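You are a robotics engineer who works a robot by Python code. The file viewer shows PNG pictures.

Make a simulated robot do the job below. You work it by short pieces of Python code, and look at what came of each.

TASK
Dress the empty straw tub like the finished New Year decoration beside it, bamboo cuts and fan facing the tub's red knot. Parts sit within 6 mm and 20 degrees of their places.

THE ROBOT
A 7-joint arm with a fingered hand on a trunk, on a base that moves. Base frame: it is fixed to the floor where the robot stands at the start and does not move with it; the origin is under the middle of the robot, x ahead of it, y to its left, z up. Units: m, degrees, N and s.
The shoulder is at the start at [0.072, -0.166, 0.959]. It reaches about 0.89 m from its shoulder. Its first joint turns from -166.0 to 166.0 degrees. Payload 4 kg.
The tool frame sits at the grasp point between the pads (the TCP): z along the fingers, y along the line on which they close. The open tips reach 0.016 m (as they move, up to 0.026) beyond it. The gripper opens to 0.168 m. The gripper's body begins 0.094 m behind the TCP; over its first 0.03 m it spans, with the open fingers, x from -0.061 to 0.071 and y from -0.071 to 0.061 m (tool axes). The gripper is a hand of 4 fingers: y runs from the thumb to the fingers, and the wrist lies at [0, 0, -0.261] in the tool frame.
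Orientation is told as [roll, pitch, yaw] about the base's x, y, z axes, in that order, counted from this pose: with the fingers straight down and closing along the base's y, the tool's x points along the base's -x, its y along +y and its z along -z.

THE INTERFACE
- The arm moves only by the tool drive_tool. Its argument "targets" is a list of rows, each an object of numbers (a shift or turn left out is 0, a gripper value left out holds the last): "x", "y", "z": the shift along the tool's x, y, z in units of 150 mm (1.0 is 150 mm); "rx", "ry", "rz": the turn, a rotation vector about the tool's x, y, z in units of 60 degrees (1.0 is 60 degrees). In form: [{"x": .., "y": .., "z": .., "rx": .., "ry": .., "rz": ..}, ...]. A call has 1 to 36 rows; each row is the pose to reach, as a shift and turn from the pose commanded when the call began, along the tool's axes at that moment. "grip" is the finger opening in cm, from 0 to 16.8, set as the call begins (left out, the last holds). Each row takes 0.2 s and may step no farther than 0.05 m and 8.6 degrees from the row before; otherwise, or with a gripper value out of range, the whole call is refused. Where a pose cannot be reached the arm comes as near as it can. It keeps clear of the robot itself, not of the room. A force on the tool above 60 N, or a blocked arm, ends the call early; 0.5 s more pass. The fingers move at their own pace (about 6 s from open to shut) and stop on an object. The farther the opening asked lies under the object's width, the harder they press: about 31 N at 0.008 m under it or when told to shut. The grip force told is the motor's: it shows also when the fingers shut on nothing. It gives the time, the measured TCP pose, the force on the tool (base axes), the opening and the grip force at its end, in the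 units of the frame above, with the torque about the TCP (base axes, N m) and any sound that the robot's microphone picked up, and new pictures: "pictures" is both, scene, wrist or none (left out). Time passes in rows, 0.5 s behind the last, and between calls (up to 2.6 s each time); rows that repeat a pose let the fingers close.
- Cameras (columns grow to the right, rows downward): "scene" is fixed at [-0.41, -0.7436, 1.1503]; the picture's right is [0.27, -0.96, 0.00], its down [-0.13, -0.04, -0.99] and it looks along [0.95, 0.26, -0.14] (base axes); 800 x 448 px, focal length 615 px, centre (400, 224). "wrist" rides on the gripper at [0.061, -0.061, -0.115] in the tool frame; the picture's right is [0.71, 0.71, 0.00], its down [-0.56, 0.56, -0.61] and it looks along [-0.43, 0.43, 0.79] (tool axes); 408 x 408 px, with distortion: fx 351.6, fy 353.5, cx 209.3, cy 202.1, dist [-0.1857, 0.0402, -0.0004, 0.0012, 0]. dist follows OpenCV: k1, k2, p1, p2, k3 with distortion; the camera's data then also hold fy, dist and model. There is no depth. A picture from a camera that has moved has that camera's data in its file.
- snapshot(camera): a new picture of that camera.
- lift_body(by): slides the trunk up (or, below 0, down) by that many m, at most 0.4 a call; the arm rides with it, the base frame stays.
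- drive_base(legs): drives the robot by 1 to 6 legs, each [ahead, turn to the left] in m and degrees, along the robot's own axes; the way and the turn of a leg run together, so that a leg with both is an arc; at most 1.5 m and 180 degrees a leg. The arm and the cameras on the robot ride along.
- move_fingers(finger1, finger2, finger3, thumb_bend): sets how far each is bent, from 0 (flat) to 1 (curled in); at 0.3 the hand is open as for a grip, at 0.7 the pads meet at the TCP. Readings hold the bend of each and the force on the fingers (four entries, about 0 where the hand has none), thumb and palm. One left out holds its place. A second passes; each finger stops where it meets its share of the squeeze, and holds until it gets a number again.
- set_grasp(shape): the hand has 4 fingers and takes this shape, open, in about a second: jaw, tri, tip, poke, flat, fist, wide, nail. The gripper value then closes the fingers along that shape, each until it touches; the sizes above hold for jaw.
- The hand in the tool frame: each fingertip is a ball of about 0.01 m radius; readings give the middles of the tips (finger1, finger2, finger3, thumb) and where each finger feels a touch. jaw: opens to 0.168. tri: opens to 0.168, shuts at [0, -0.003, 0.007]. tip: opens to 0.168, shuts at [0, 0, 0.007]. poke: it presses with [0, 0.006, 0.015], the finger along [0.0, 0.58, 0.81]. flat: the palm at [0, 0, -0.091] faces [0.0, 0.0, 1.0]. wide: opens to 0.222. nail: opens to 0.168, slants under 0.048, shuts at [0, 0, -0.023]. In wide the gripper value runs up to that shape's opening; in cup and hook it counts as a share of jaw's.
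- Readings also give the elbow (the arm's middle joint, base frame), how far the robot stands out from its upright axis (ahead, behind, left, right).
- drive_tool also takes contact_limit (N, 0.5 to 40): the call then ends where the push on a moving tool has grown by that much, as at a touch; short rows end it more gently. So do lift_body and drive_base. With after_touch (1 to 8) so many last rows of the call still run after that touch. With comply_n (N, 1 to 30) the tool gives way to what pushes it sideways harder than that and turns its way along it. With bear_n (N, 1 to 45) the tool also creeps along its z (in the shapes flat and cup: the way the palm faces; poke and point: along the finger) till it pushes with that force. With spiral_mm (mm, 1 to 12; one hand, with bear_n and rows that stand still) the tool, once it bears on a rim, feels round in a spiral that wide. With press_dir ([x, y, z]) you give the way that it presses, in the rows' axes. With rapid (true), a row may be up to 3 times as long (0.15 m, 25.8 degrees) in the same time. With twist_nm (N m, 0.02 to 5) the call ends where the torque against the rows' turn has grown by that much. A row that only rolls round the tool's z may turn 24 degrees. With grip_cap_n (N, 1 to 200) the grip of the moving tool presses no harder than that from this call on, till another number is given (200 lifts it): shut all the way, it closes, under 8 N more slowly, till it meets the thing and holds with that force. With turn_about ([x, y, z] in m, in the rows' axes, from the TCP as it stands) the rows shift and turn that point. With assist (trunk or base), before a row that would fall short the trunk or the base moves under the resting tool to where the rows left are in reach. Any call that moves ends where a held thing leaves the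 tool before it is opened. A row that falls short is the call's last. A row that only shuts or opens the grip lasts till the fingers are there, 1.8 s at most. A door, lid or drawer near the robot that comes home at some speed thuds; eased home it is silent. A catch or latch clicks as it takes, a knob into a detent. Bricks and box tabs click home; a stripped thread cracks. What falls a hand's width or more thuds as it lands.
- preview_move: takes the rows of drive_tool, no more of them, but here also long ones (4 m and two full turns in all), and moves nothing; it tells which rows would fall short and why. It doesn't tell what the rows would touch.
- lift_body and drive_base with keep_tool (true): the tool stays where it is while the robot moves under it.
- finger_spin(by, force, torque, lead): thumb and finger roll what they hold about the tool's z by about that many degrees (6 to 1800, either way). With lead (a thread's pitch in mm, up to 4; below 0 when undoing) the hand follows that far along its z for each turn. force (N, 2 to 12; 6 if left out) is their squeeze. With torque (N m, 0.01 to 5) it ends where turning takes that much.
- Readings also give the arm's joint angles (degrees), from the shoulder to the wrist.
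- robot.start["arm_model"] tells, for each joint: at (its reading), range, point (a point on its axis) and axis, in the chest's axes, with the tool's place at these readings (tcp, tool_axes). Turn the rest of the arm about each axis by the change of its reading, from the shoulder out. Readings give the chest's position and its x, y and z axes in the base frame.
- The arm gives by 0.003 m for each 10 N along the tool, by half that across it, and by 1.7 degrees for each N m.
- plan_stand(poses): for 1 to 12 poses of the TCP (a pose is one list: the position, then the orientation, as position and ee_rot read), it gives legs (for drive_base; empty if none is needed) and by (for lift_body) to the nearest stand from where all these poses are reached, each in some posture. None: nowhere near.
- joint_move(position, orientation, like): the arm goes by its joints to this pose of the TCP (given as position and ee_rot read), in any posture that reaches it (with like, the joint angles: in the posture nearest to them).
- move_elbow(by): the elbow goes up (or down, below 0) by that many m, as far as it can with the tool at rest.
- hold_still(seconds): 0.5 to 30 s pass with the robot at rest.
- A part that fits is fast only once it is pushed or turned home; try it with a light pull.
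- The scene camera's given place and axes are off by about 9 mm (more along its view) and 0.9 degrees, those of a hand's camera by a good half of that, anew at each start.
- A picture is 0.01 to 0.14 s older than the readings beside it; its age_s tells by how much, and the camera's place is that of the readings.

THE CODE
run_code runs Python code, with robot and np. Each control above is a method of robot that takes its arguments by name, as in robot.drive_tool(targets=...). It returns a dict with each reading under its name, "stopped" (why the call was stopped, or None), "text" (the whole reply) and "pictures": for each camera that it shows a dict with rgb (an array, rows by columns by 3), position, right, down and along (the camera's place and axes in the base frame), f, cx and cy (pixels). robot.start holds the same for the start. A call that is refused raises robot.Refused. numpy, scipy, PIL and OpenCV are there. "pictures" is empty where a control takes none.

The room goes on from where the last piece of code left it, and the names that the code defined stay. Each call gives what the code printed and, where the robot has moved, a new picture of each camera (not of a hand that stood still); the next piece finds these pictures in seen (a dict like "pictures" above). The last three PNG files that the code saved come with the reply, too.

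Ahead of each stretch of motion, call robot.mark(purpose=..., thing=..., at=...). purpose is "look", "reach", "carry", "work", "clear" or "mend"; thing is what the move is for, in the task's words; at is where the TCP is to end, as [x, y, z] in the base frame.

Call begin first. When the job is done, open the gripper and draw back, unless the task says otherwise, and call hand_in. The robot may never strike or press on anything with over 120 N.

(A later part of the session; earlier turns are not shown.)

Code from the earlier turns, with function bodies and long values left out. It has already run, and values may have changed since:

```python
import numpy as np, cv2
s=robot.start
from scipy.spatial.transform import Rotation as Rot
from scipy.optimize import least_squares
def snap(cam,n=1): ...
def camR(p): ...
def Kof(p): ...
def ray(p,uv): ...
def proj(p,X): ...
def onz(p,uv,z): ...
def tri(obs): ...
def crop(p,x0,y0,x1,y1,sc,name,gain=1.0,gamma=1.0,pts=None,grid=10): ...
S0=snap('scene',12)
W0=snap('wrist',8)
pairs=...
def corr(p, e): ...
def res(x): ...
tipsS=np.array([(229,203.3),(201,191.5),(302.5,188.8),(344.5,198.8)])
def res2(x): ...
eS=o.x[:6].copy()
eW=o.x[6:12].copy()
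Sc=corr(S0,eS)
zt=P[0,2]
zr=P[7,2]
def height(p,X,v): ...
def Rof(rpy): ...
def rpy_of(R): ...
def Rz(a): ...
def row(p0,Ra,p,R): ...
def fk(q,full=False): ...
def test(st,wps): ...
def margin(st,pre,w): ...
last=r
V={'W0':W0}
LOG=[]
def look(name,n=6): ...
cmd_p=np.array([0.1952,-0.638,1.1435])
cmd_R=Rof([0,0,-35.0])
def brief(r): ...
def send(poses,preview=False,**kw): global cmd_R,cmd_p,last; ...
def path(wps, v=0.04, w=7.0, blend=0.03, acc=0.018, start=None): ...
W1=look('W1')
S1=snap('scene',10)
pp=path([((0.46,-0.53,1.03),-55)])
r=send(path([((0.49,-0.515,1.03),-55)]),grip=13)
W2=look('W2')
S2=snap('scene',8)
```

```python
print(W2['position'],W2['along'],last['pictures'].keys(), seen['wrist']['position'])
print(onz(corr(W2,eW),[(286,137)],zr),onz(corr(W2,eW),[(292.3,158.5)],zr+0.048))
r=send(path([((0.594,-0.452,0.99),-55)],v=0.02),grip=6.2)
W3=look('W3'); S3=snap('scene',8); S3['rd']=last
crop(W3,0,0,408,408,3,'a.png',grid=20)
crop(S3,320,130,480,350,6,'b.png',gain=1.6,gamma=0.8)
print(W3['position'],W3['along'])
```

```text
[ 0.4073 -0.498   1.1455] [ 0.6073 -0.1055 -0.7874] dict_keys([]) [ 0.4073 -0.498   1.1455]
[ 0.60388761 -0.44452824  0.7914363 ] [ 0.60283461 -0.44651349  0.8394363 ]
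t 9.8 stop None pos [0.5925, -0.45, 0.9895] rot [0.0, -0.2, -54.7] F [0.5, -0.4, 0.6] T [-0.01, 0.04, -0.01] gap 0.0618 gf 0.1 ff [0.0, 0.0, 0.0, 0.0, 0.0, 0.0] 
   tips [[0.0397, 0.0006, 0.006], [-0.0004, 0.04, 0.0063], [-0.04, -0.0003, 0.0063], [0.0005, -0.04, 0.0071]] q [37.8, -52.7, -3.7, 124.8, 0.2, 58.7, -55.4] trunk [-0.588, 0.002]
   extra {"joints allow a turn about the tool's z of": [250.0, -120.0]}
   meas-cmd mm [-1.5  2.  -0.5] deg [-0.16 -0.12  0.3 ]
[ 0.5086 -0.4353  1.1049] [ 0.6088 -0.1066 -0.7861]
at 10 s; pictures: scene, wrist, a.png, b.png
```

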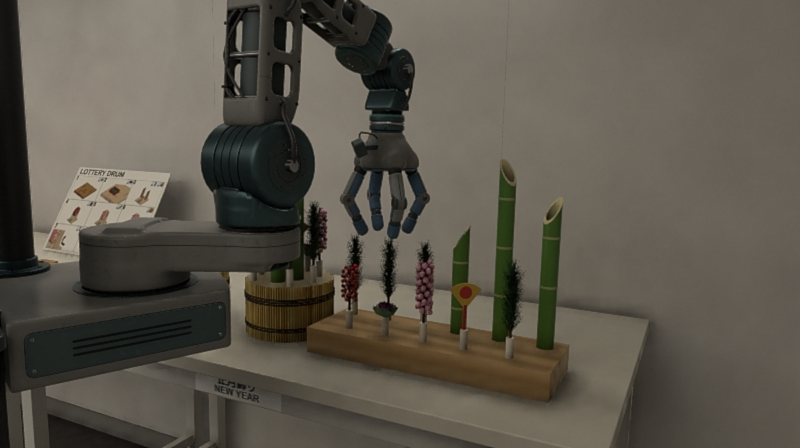

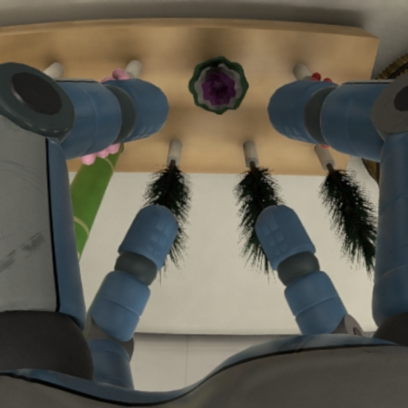

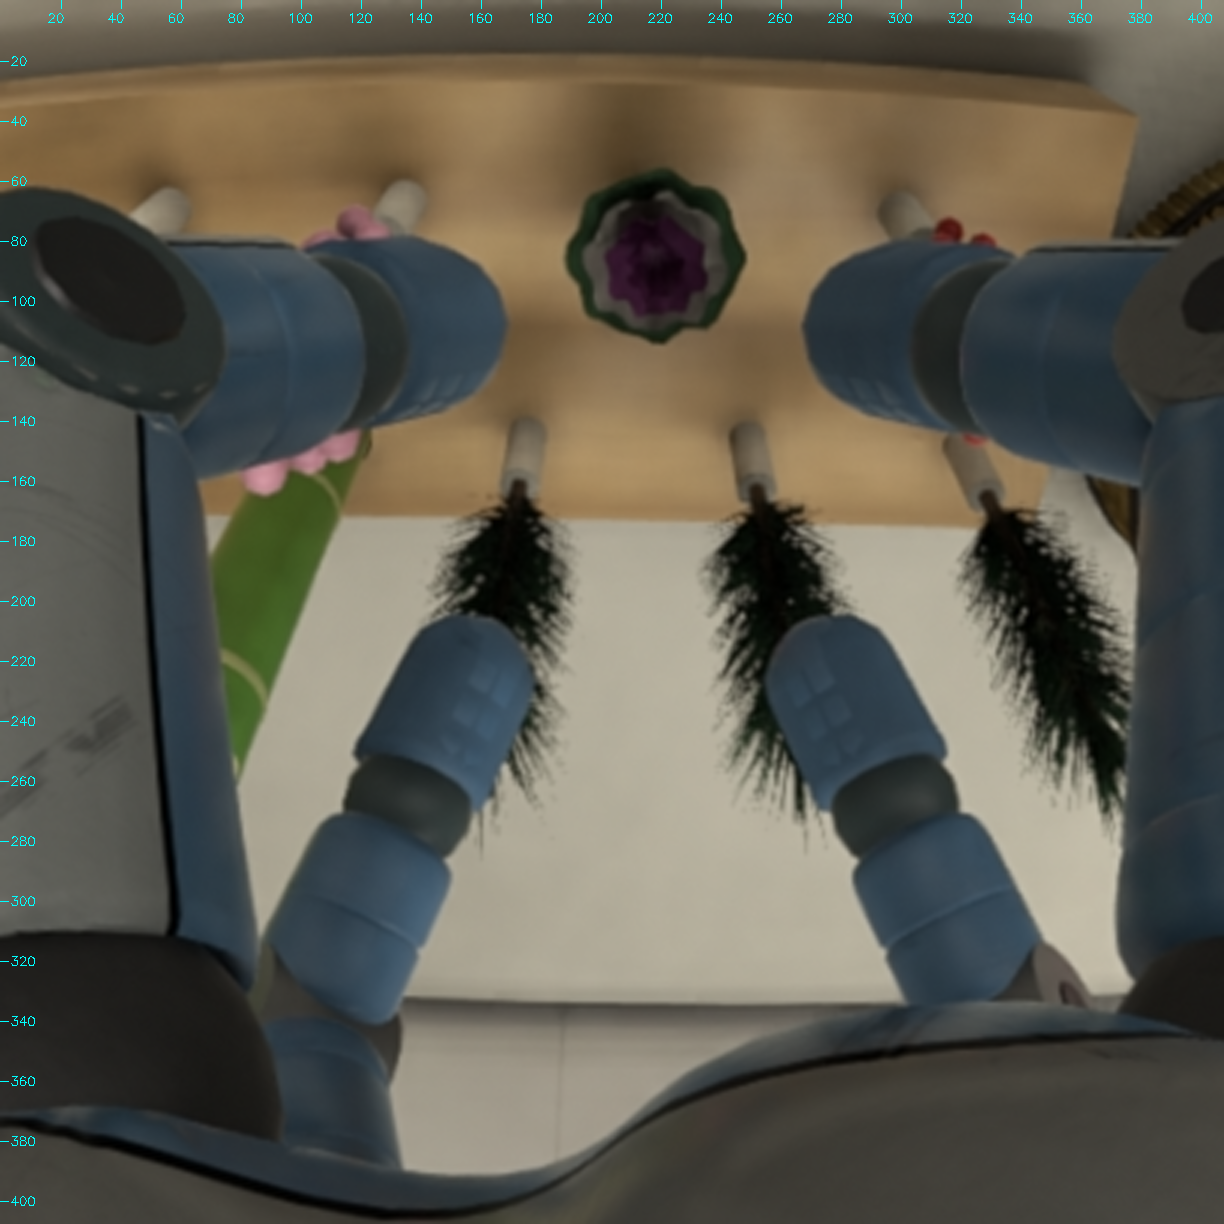

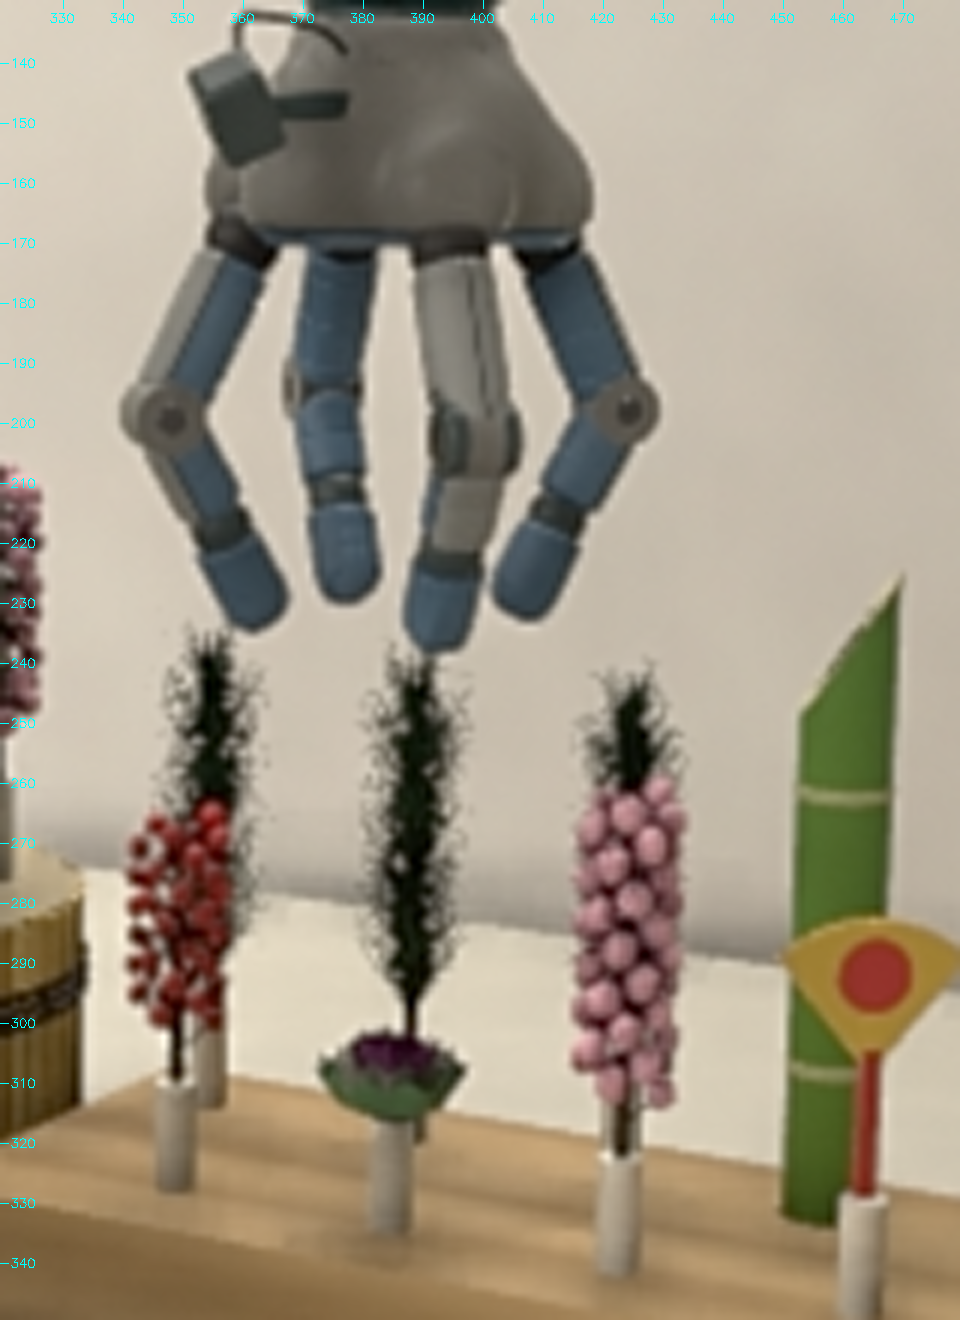

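```python
crop(W2,60,115,250,235,7,'a.png',gain=1.3)
crop(W2,225,115,405,235,7,'b.png',gain=1.3)
crop(W3,105,15,385,185,5,'c.png',gain=1.3)
```

```text
at 10 s; pictures: a.png, b.png, c.png
```

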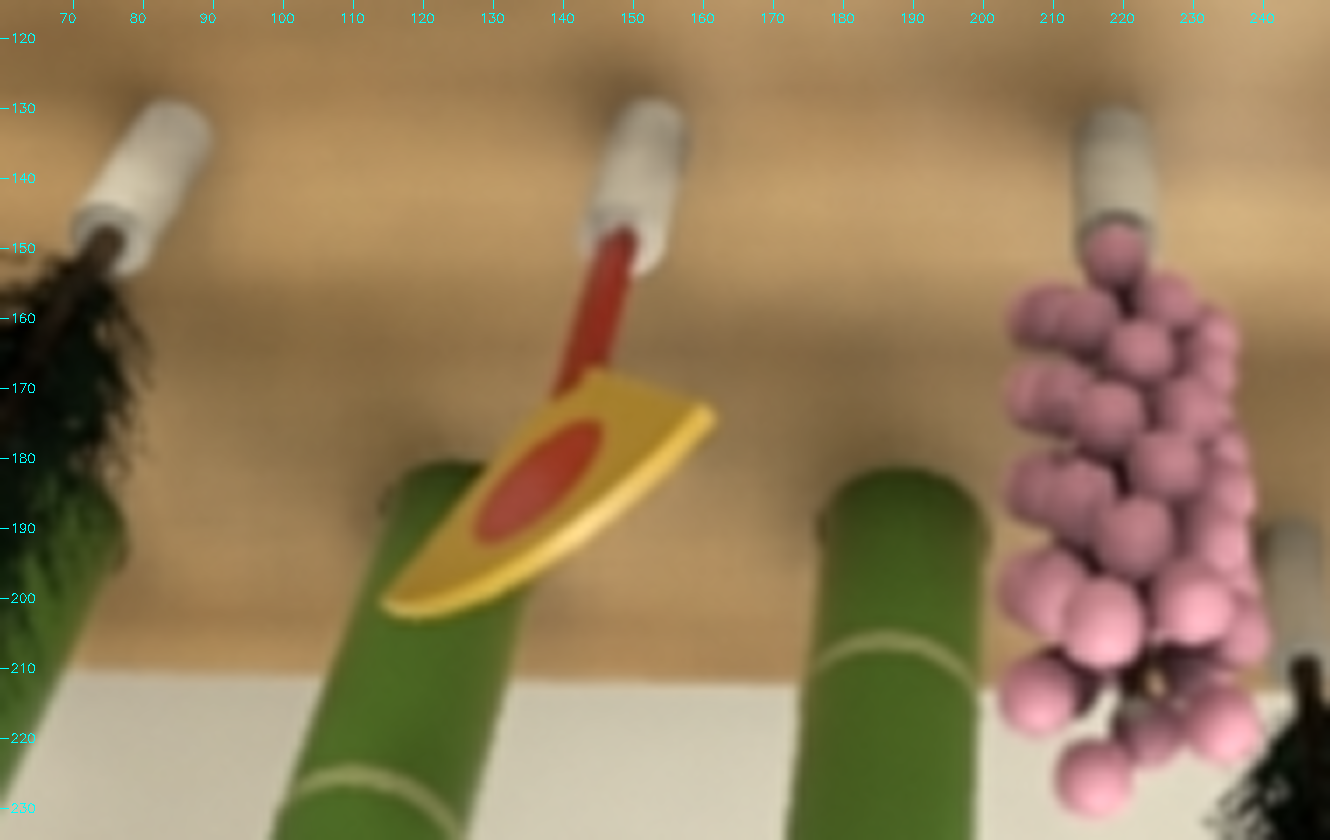

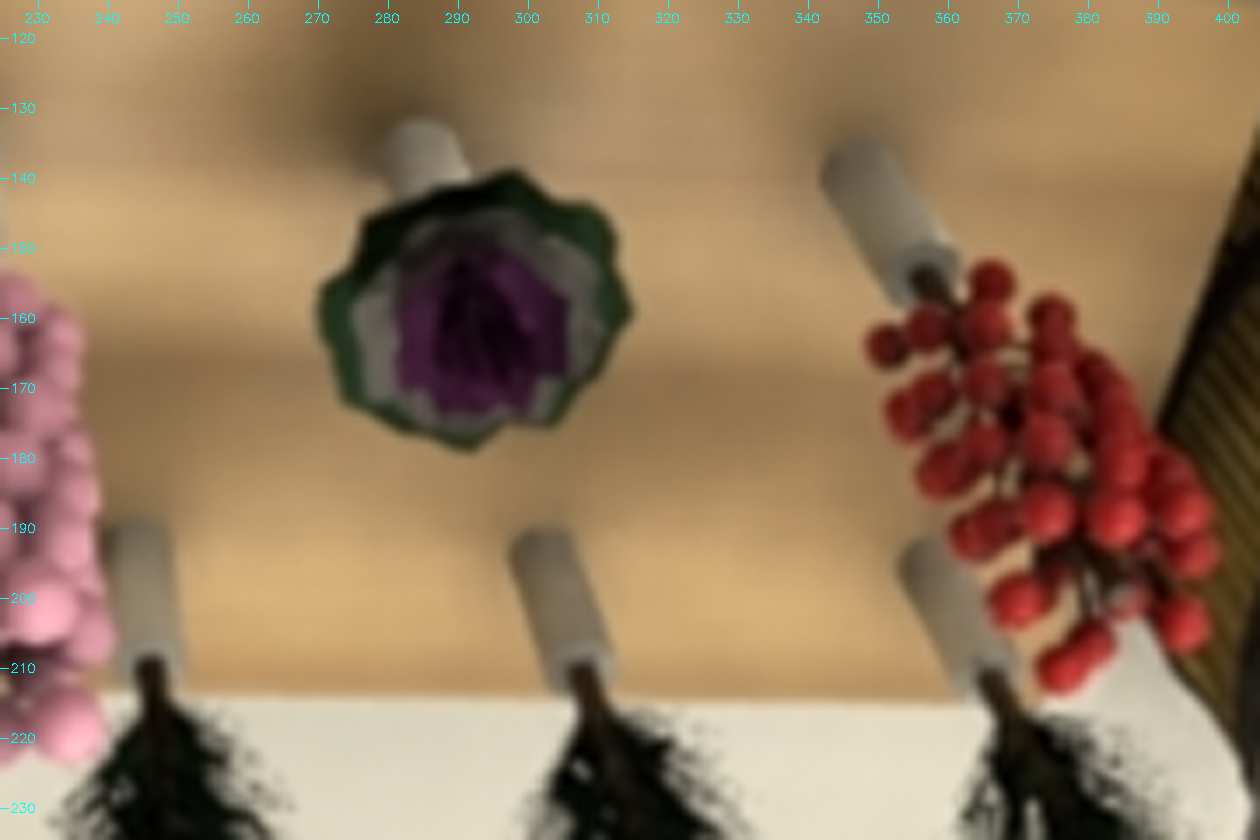

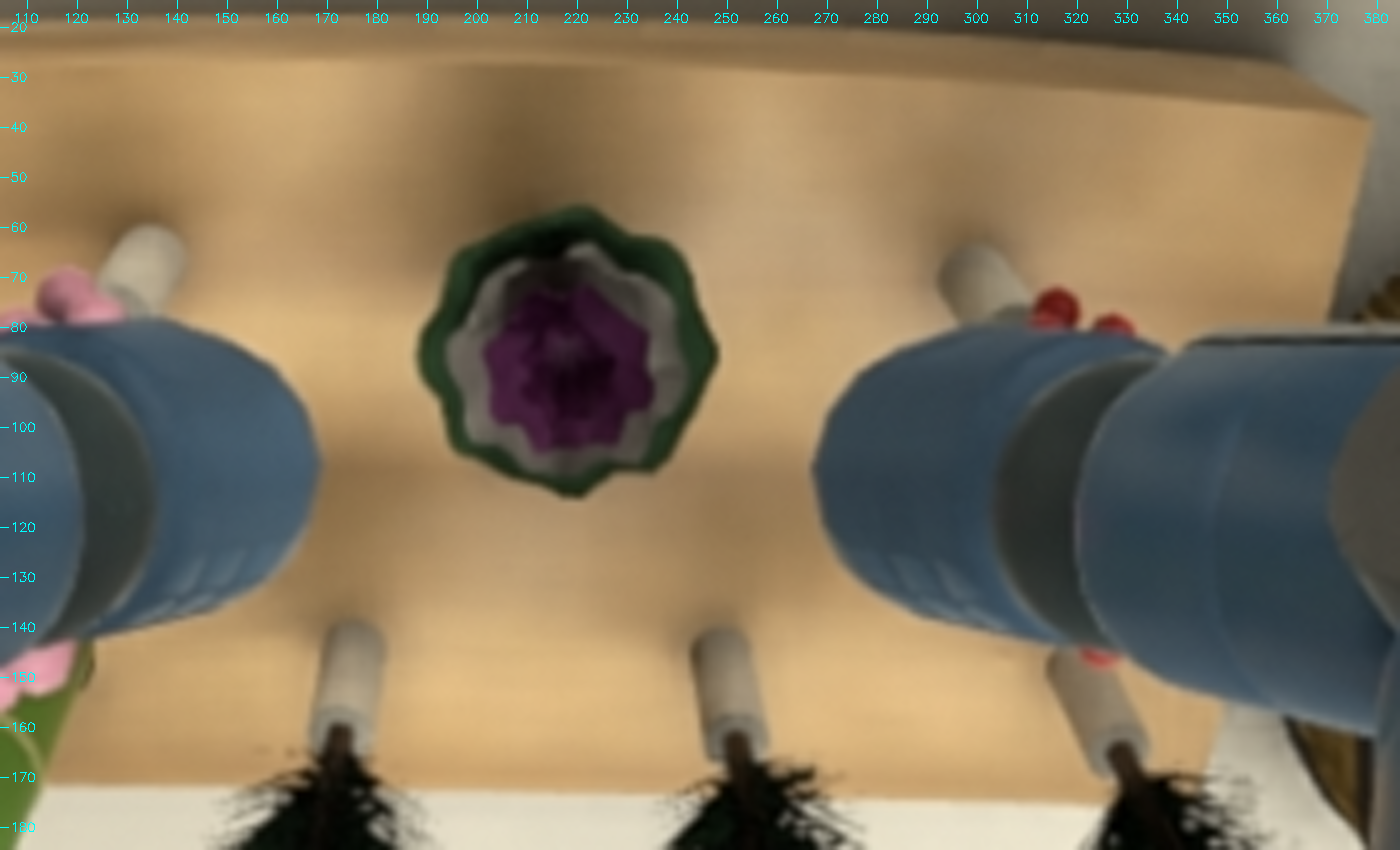

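```python
from scipy.ndimage import map_coordinates
from scipy.sparse import lil_matrix
# nominal mount
def tool_of(p): return np.array(p['rd']['position']),Rof(p['rd']['ee_rot'])
for k,p in V.items():
    tp,tR=tool_of(p); print(k,(tR.T@(p['position']-tp)).round(4),(tR.T@camR(p)).T.round(4).tolist())
def samp(img,pts): return map_coordinates(img,[pts[...,1],pts[...,0]],order=1,mode='nearest')
MT=np.array([0.0605,-0.0605,-0.1153])
al=np.array([-0.4344,0.4344,0.7891]);al/=np.linalg.norm(al);ri=np.array([1,1,0])/2**.5;MR=np.stack([ri,np.cross(al,ri),al],1)
def toolcam(e):
    q={k:W0[k] for k in('f','fy','cx','cy','dist')};q['position']=MT;q['right'],q['down'],q['along']=MR.T
    return corr(q,e)
TE=[]
for nm in ['W1','W2','W3']:
    p=V[nm];a=p['avg'];bl=(a[...,2]-a[...,0])
    c=toolcam(np.array([0,0,0,-0.0025,0,0]));allp=[]
    for t in p['rd']['fingertips']:
        t=np.array(t);rad=np.r_[t[:2]/np.linalg.norm(t[:2]),0];kn=rad*{'W1':0.077,'W2':0.075,'W3':0.067}[nm]+[0,0,-0.048]
        d=(t-kn)/np.linalg.norm(t-kn)
        u=proj(c,t);v=proj(c,t+d*0.005)-u;a0=np.arctan2(v[1],v[0]);rp=352*0.0105/np.linalg.norm(t-MT)
        if nm=='W1' and u[1]<100: continue
        for an in a0+np.radians(np.arange(-70,71,10)):
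            rr=np.arange(0.5*rp,1.6*rp,0.1);pts=u+rr[:,None]*[np.cos(an),np.sin(an)]
            g=np.gradient(cv2.GaussianBlur(samp(bl,pts)[None],(0,0),6)[0]);i=np.argmin(g)
            if samp(a[...,0],pts[min(i+30,len(pts)-1)][None])[0]<70: continue
            TE.append((t,d,pts[i]));allp.append(pts[i])
    crop(p,0,0,408,408,3,{'W1':'a','W2':'b','W3':'c'}[nm]+'.png',grid=20,pts=allp)
TEt=np.array([t[0] for t in TE]);TEd=np.array([t[1] for t in TE]);TEu=np.array([t[2] for t in TE])
def tipres(e,rr,off):
    c=toolcam(e);v=ray(c,TEu);X=TEt+TEd*off-c['position']
    return np.linalg.norm(np.cross(v,X),axis=1)-rr
o=least_squares(lambda x:np.r_[tipres(x[:6],x[6],x[7])/0.001,x[:3]/0.008,x[3:6]/0.004],np.r_[np.zeros(6),0.01,0],x_scale=0.001)
print(np.degrees(o.x[:3]),o.x[3:],tipres(o.x[:6],*o.x[6:]).std())
```

```text
W0 [ 0.0604 -0.0606 -0.1153] [[0.7073, 0.7069, -0.0005], [-0.558, 0.5579, -0.6143], [-0.434, 0.4348, 0.7891]]
W1 [ 0.0599 -0.0603 -0.115 ] [[0.707, 0.7072, -0.0008], [-0.5576, 0.5566, -0.6159], [-0.435, 0.4359, 0.7878]]
W2 [ 0.0602 -0.0593 -0.1151] [[0.7065, 0.7077, -0.001], [-0.5589, 0.557, -0.6145], [-0.4343, 0.4347, 0.7889]]
W3 [ 0.0601 -0.06   -0.1156] [[0.7059, 0.7083, -0.0006], [-0.5582, 0.5558, -0.6161], [-0.4361, 0.4353, 0.7876]]
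[-0.13198747 -0.0840908  -0.10361803] [-0.00294559  0.00365151  0.00500172  0.01014515 -0.00044252] 0.0004005637082599137
at 10 s; pictures: a.png, b.png, c.png
```

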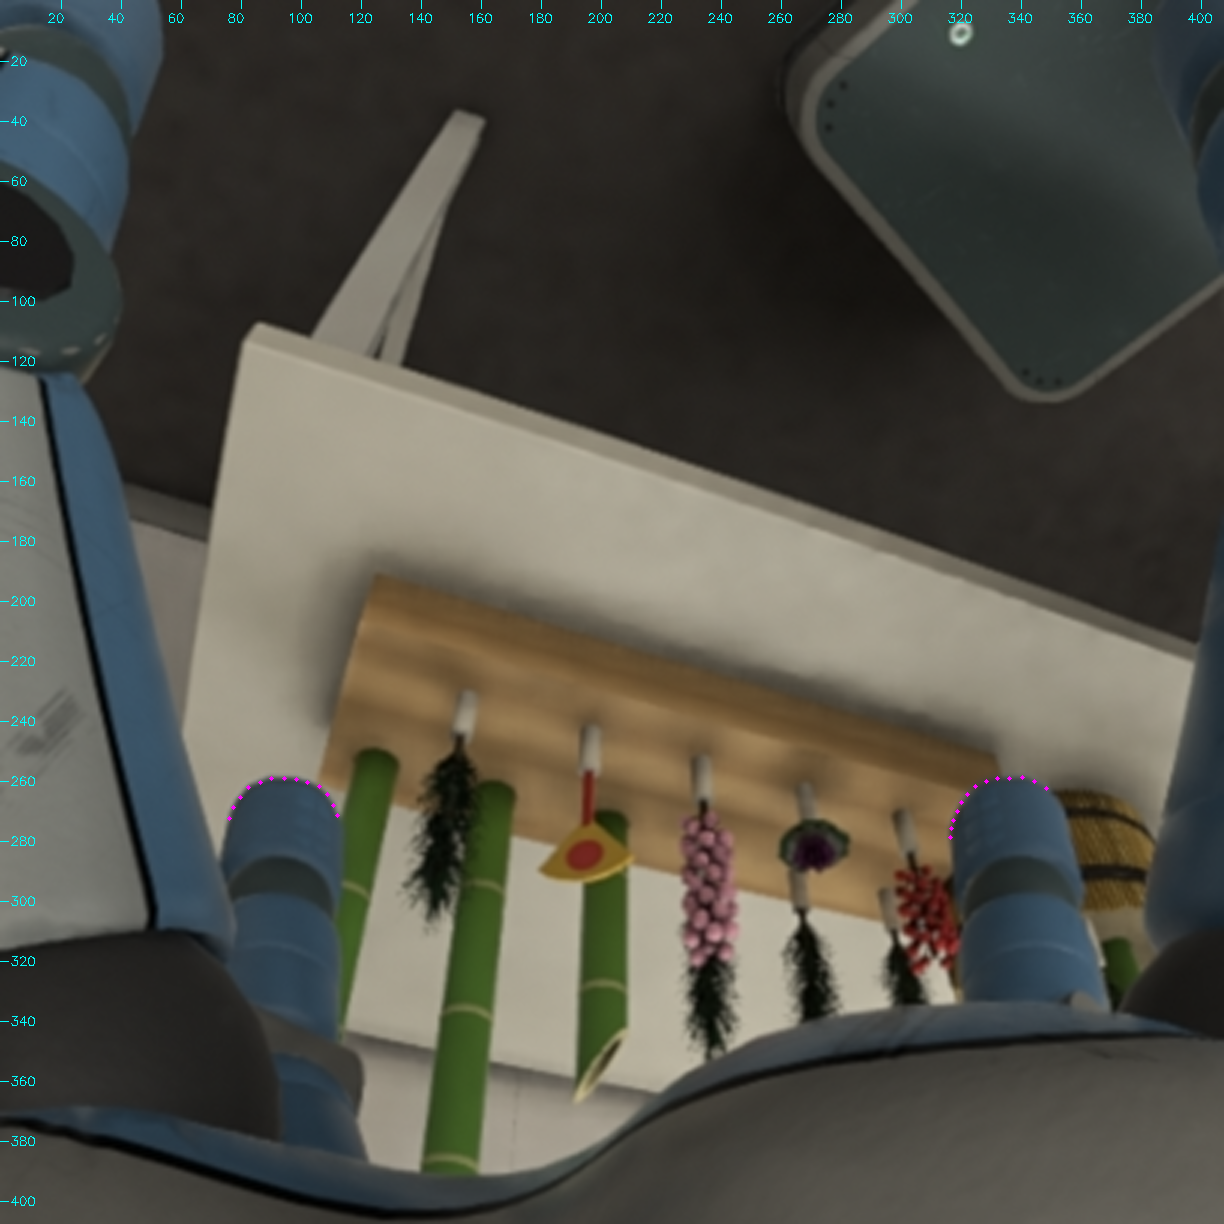

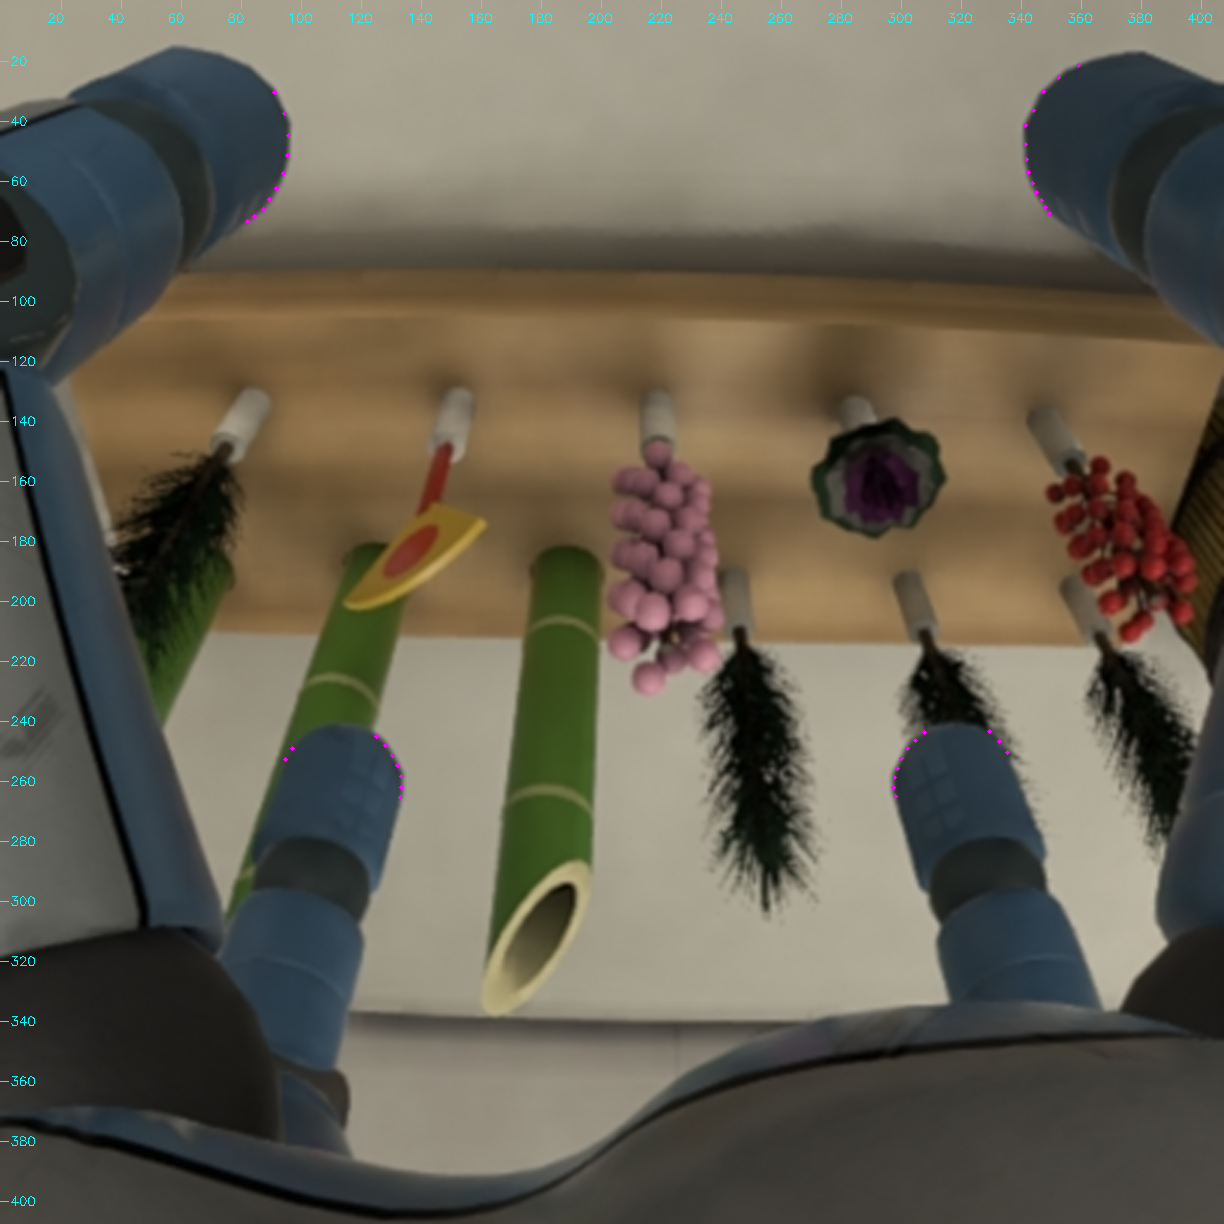

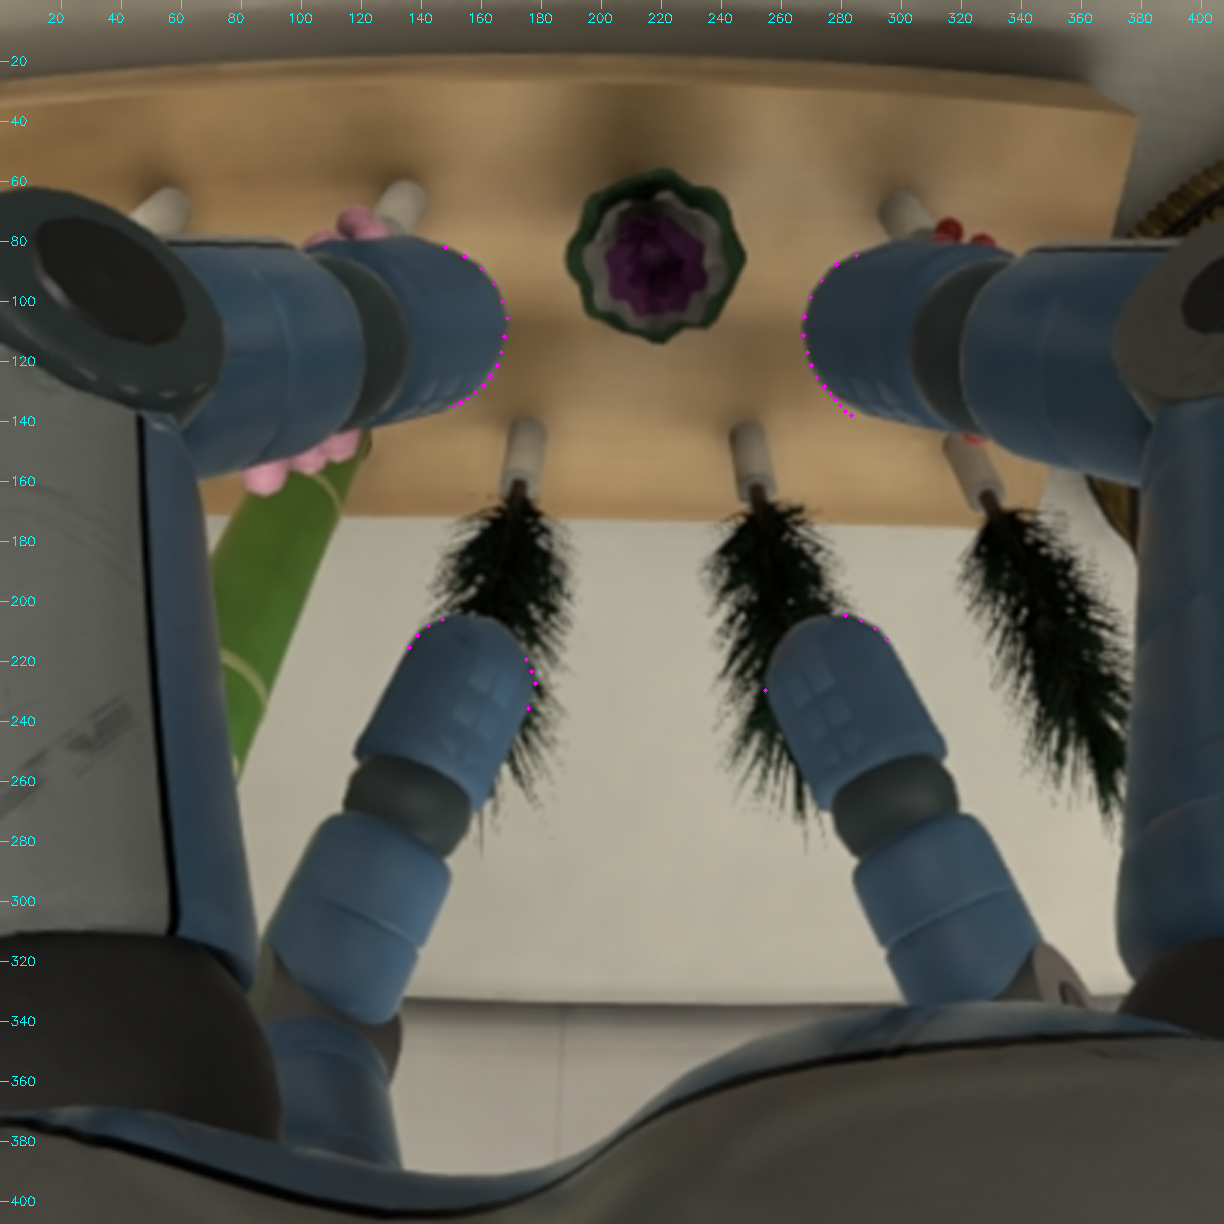

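```python
MT=np.array([0.0607,-0.0607,-0.1152])
OBS=[]
def add(view,sg=0.4,**kw):
    for k,uv in kw.items(): OBS.append((view,k,np.array(uv,float),sg))
add('S',berry_b=(348.7,327.3),berry_t=(349,309.6),cab_b=(384.5,334.3),plum_b=(422.4,341.3),plum_t=(423.1,322.2),fan_b=(462.7,348.7),fan_t=(463.5,329),p4_b=(508.6,357.2),p4_t=(509.6,336.9),p1_b=(354,313.5),
 fanL=(449.3,289.3),fanR=(480.8,289.2),fanD=(465.4,292.2),shortC=(461.5,236.6))
add('S',0.8,cabC=(384.9,308),rTL=(306.8,326.8),rBL=(306.8,351),rBR=(548,402),rKR=(569.3,344),shortB=(457.5,331.7),tallB=(499.7,338.9),midB=(544.7,346.8))
add('W1',p4_b=(155.6,231.8),p4_t=(153.2,244.8),fan_b=(196.6,243.2),fan_t=(196,256.8),plum_b=(233.4,253.2),plum_t=(234,266.8),cab_b=(268,262.3),berry_b=(300,271.3),berry_t=(303,284.2),p2_t=(266.7,303),p1_b=(295,297.5),p1_t=(297.4,310.2),fanL=(211,285.5),fanR=(179,289.5),fanD=(194.4,284.4),shortC=(199.8,354.8))
add('W1',0.8,cabC=(271.2,281),rBR=(125.3,190.3),rKR=(105,259),shortB=(201.5,274),midB=(124.8,253.8),tallB=(164,264.3),rBL=(331.7,251))
add('W2',p4_b=(83.8,134),p4_t=(74.8,148.8),fan_b=(152.3,133.8),fan_t=(148.4,148.9),plum_b=(219,134.7),plum_t=(218.9,149.7),cab_b=(284.8,136.5),berry_b=(347.3,139.3),berry_t=(356.5,153.7),p3_b=(244,193),p3_t=(245.9,209.9),p2_b=(302,193.8),p2_t=(307.6,210.7),p1_b=(357.2,195.3),p1_t=(365.7,211.4),fanL=(161.3,173.5),fanR=(114.5,201),fanD=(136.4,183.5),shortC=(178.8,312.3),cv1=(315,158.7),cv2=(291.3,179))
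add('W2',0.8,cabC=(292.6,158.7),shortB=(188.5,191),tallB=(125.8,190))
add('W3',plum_b=(135,66.3),berry_b=(299.4,69.6),p3_b=(175.6,143.9),p3_t=(172.6,161.5),p2_b=(248.7,145.3),p2_t=(252,162.8),p1_b=(319.5,148.3),p1_t=(328.4,164.7),cv1=(248.3,85.5),cv2=(219.6,114),rTL=(379,37.8))
add('W3',0.8,fan_b=(56.5,68.5),cabC=(218.3,85),rBL=(361,27))
for k in ['h1','h2','h3','fan','B1','B2']:
    add('S',0.3,**{'T'+k:pairs[k][0]});add('W0',0.3,**{'T'+k:pairs[k][1]})
for k,n in [('knot','knot'),('mp1','Tmp1'),('mp2','Tmp2')]:
    add('S',0.7,**{n:pairs[k][0]});add('W0',1.0,**{n:pairs[k][1]})
add('W0',1.0,rTL=(107.5,245.5),rBL=(112.5,227.5),berry_b=(62.5,228))
SH=[('W0',np.array(s['fingertips']),tipsS),('W1',np.array(W1['rd']['fingertips'])[[0,3,2,1]],None)]
SH=[SH[0]]
def match(view,uvs):
    tp,tR=tool_of(V[view]);T=np.array(V[view]['rd']['fingertips']);q=proj(Sc,tp+T@tR.T);uvs=np.array(uvs)
    SH.append((view,T[[np.argmin(np.linalg.norm(q-u,axis=1)) for u in uvs]],uvs))
match('W1',[(378.5,144.8),(527.6,148.8)]);match('W3',[(361.2,228.8),(377.2,224.3),(392.5,232),(407.7,227)])
def viewpose(p):
    R=camR(p);U,_,Vt=np.linalg.svd(R);tR=U@Vt@MR.T;tp=p['position']-tR@MT
    return tp,tR
def wcam(tp,tR,e=None):
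    c=toolcam(eW if e is None else e);q=dict(c);q['position']=tp+tR@c['position'];q['right'],q['down'],q['along']=(tR@camR(c)).T;return q
PT={};DV={}
def BA(show=True,tipw=0.001):
    global eS,eW,Sc
    views=sorted({o[0] for o in OBS}-{'S'});pn=sorted({o[1] for o in OBS});ix={k:i for i,k in enumerate(pn)}
    base={v:viewpose(V[v]) for v in views}
    for k in pn:
        if k not in PT:
            ob=[((Sc if o[0]=='S' else wcam(*base[o[0]])),o[2]) for o in OBS if o[1]==k]
            PT[k]=tri(ob)[0] if len(ob)>1 else onz(*ob[0],zt if k[0]=='T' else zr)
    G={v:(np.array([ix[o[1]] for o in OBS if o[0]==v]),np.array([o[2] for o in OBS if o[0]==v]),np.array([o[3] for o in OBS if o[0]==v])) for v in views+['S']}
    groups=[[ix[k] for k in pn if k.endswith('_b')],[ix[k] for k in pn if k.endswith('_t')],[ix[k] for k in pn if k[0]=='T'],[ix[k] for k in pn if k in('rTL','rKR','shortB','midB','tallB') or k.endswith('_h')],[ix['rBL'],ix['rBR']]]
    nv=len(views)
    def f(x,det=False):
        P=x[14+6*nv:].reshape(-1,3);r=[];cams={'S':corr(S0,x[:6])};ps={}
        for i,v in enumerate(views):
            d=x[14+6*i:20+6*i];ps[v]=(base[v][0]+d[3:],Rot.from_rotvec(d[:3]).as_matrix()@base[v][1]);cams[v]=wcam(*ps[v],x[6:12])
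            r+=[d[:3]/0.0012,d[3:]/0.0005]
        E={}
        for v,(i,uv,sg) in G.items():
            E[v]=proj(cams[v],P[i])-uv;r.append((E[v]/sg[:,None]).ravel())
        for v,T,uv in SH: r.append((proj(cams['S'],ps[v][0]+T@ps[v][1].T)-uv).ravel()/0.7)
        for g in groups: r.append((P[g,2]-P[g,2].mean())/0.0003)
        r.append((P[ix['rTL'],:2]-P[ix['rBL'],:2])/0.0005)
        r+=[x[:3]/0.01,x[3:6]/0.008,x[6:9]/0.007,x[9:12]/0.004,tipres(x[6:12],x[12],x[13])/tipw]
        return E if det else np.concatenate(r)
    x0=np.r_[eS,eW,0.01,0,np.zeros(6*nv),np.concatenate([PT[k] for k in pn])]
    o=least_squares(f,x0,x_scale=0.001,loss='soft_l1',f_scale=2,max_nfev=30);x=o.x
    eS,eW=x[:6].copy(),x[6:12].copy();Sc=corr(S0,eS)
    for k,X in zip(pn,x[14+6*nv:].reshape(-1,3)): PT[k]=X
    for i,v in enumerate(views): DV[v]=x[14+6*i:20+6*i]
    E=f(x,True)
    print('cost',o.cost,'n',len(o.fun),'eS',np.degrees(eS[:3]).round(2),(eS[3:]*1e3).round(1),'eW',np.degrees(eW[:3]).round(2),(eW[3:]*1e3).round(1),x[12:14])
    for v in E:
        e=np.atleast_2d(E[v]);j=np.argmax(np.linalg.norm(e,axis=1))
        print(v,'rms',np.sqrt((e**2).mean()).round(2),'worst',pn[G[v][0][j]],e[j].round(1),*( (np.degrees(DV[v][:3]).round(2),(DV[v][3:]*1e3).round(1)) if v in DV else ()))
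    if show:
        for k in pn: print(k,PT[k].round(4))
BA()
for v in V: print(v,viewpose(V[v])[0].round(4),rpy_of(viewpose(V[v])[1]).round(2),V[v]['rd']['position'],V[v]['rd']['ee_rot'])
```

```text
cost 36.0370148439423 n 408 eS [-0.58  0.37 -1.29] [ 4.   1.  -6.7] eW [-0.06 -0.08 -0.15] [-3.   4.2  4.7] [ 0.01009044 -0.00054603]
W0 rms 0.42 worst rTL [-1.2  0.5] [-0.01 -0.04 -0.01] [ 0.3 -0.5 -0.1]
W1 rms 0.21 worst cabC [-0.2  0.7] [-0.01 -0.    0.04] [-0.1  0.5  0.4]
W2 rms 0.12 worst cv1 [-0.2  0.2] [ 0.04  0.04 -0.  ] [-0.3  0.2 -0.5]
W3 rms 0.13 worst p1_b [ 0.3 -0.1] [ 0.01 -0.02 -0.01] [ 0.  -0.1  0.1]
S rms 0.19 worst rKR [-0.3  0.8]
TB1 [0.704  0.0026 0.8517]
TB2 [0.7407 0.0166 0.8518]
Tfan [0.6755 0.0272 0.8518]
Th1 [ 0.6604 -0.0187  0.8516]
Th2 [ 0.704  -0.0423  0.8517]
Th3 [ 0.7547 -0.0297  0.8517]
Tmp1 [ 0.658  -0.1619  0.8517]
Tmp2 [ 0.7093 -0.1515  0.8517]
berry_b [ 0.6231 -0.3763  0.7874]
berry_t [ 0.6224 -0.3769  0.8218]
cabC [ 0.6092 -0.4497  0.8355]
cab_b [ 0.609  -0.4496  0.7873]
cv1 [ 0.6136 -0.4264  0.8348]
cv2 [ 0.6325 -0.4524  0.8384]
fanD [ 0.5797 -0.598   0.8861]
fanL [ 0.5703 -0.5718  0.8912]
fanR [ 0.592  -0.6223  0.8908]
fan_b [ 0.5809 -0.5972  0.7873]
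fan_t [ 0.5811 -0.5969  0.8217]
knot [0.6116 0.0371 0.8218]
midB [ 0.6365 -0.7308  0.787 ]
p1_b [ 0.709  -0.3574  0.7874]
p1_t [ 0.7075 -0.3577  0.8218]
p2_b [ 0.6942 -0.4308  0.7873]
p2_t [ 0.6938 -0.4308  0.8217]
p3_b [ 0.6803 -0.5043  0.7873]
p3_t [ 0.6799 -0.5043  0.8217]
p4_b [ 0.566  -0.6759  0.7873]
p4_t [ 0.5659 -0.6757  0.8217]
plum_b [ 0.5951 -0.5232  0.7873]
plum_t [ 0.5947 -0.5238  0.8218]
rBL [ 0.6019 -0.3017  0.7403]
rBR [ 0.5177 -0.7425  0.7402]
rKR [ 0.6612 -0.7713  0.787 ]
rTL [ 0.6019 -0.3018  0.787 ]
shortB [ 0.6664 -0.5732  0.787 ]
shortC [ 0.6675 -0.5733  0.9648]
tallB [ 0.6515 -0.6518  0.787 ]
W0 [ 0.2449 -0.4109  1.0786] [0.02 0.02 0.02] [0.2447, -0.4111, 1.0785] [0.0, 0.0, 0.0]
W1 [ 0.1965 -0.6382  1.1436] [ 1.000e-02 -4.000e-02 -3.491e+01] [0.1954, -0.6382, 1.1436] [-0.1, 0.0, -34.9]
W2 [ 0.4922 -0.5128  1.0305] [ 5.000e-02 -1.700e-01 -5.475e+01] [0.4907, -0.5132, 1.0306] [0.0, -0.2, -54.7]
W3 [ 0.5937 -0.4502  0.9901] [  0.12  -0.27 -54.8 ] [0.5925, -0.45, 0.9895] [0.0, -0.2, -54.7]
at 10 s; pictures: none, as the robot has not moved
```

```python
def sync(p,a=0.6):
    global cmd_p,cmd_R
    tp,tR=viewpose(p);rp,rR=tool_of(p);rp=rp-rR@(MT-np.array([0.0602,-0.0602,-0.1152]))
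    mp=(tp+rp)/2;w=(Rot.from_matrix(tR@cmd_R.T).as_rotvec()+Rot.from_matrix(rR@cmd_R.T).as_rotvec())/2
    print('sync d',((mp-cmd_p)*1e3).round(1),np.degrees(w).round(2))
    cmd_p=cmd_p+a*(mp-cmd_p);cmd_R=Rot.from_rotvec(a*w).as_matrix()@cmd_R
    p['est']=(cmd_p.copy(),cmd_R.copy())
sync(W3,0.85)
g=np.array([0.609,-0.4497,0.841])
r=send(path([(g+[0,0,0.115],-55.8),(g,-55.8)],v=0.02,acc=0.008),grip=5.8)
W4=look('W4');sync(W4); S4=snap('scene',6)
c=toolcam(eW)
crop(W4,0,0,408,408,3,'a.png',grid=20,gain=1.4,pts=proj(c,[[0.023*np.cos(a),0.023*np.sin(a),0.0055] for a in np.arange(0,6.28,0.2)]+[[0,0,0.0055],[0,0,0.054]]))
crop(S4,320,200,480,360,7,'b.png',gain=1.6,gamma=0.8)
```

```text
sync d [-0.6  1.8 -0.2] [-0.16 -0.18  0.25]
t 12.1 stop None pos [0.6092, -0.4491, 0.8401] rot [0.0, 0.4, -56.0] F [-0.5, 0.5, -0.9] T [-0.02, 0.01, 0.0] gap 0.0574 gf 0.1 ff [0.0, 0.0, 0.0, 0.0, 0.1, 0.0] 
   tips [[0.0375, 0.0008, 0.0071], [0.0004, 0.0375, 0.007], [-0.0381, -0.0004, 0.0076], [0.0005, -0.0383, 0.0072]] q [35.4, -50.3, 20.7, 131.2, -0.2, 28.3, -53.9] trunk [-0.588, 0.002]
   extra {"joints allow a turn about the tool's z of": [250.0, -120.0]}
   meas-cmd mm [ 0.2  0.6 -0.9] deg [ 0.33  0.22 -0.2 ]
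sync d [ 0.6  0.7 -0.9] [ 0.26  0.15 -0.16]
at 12 s; pictures: scene, wrist, a.png, b.png
```

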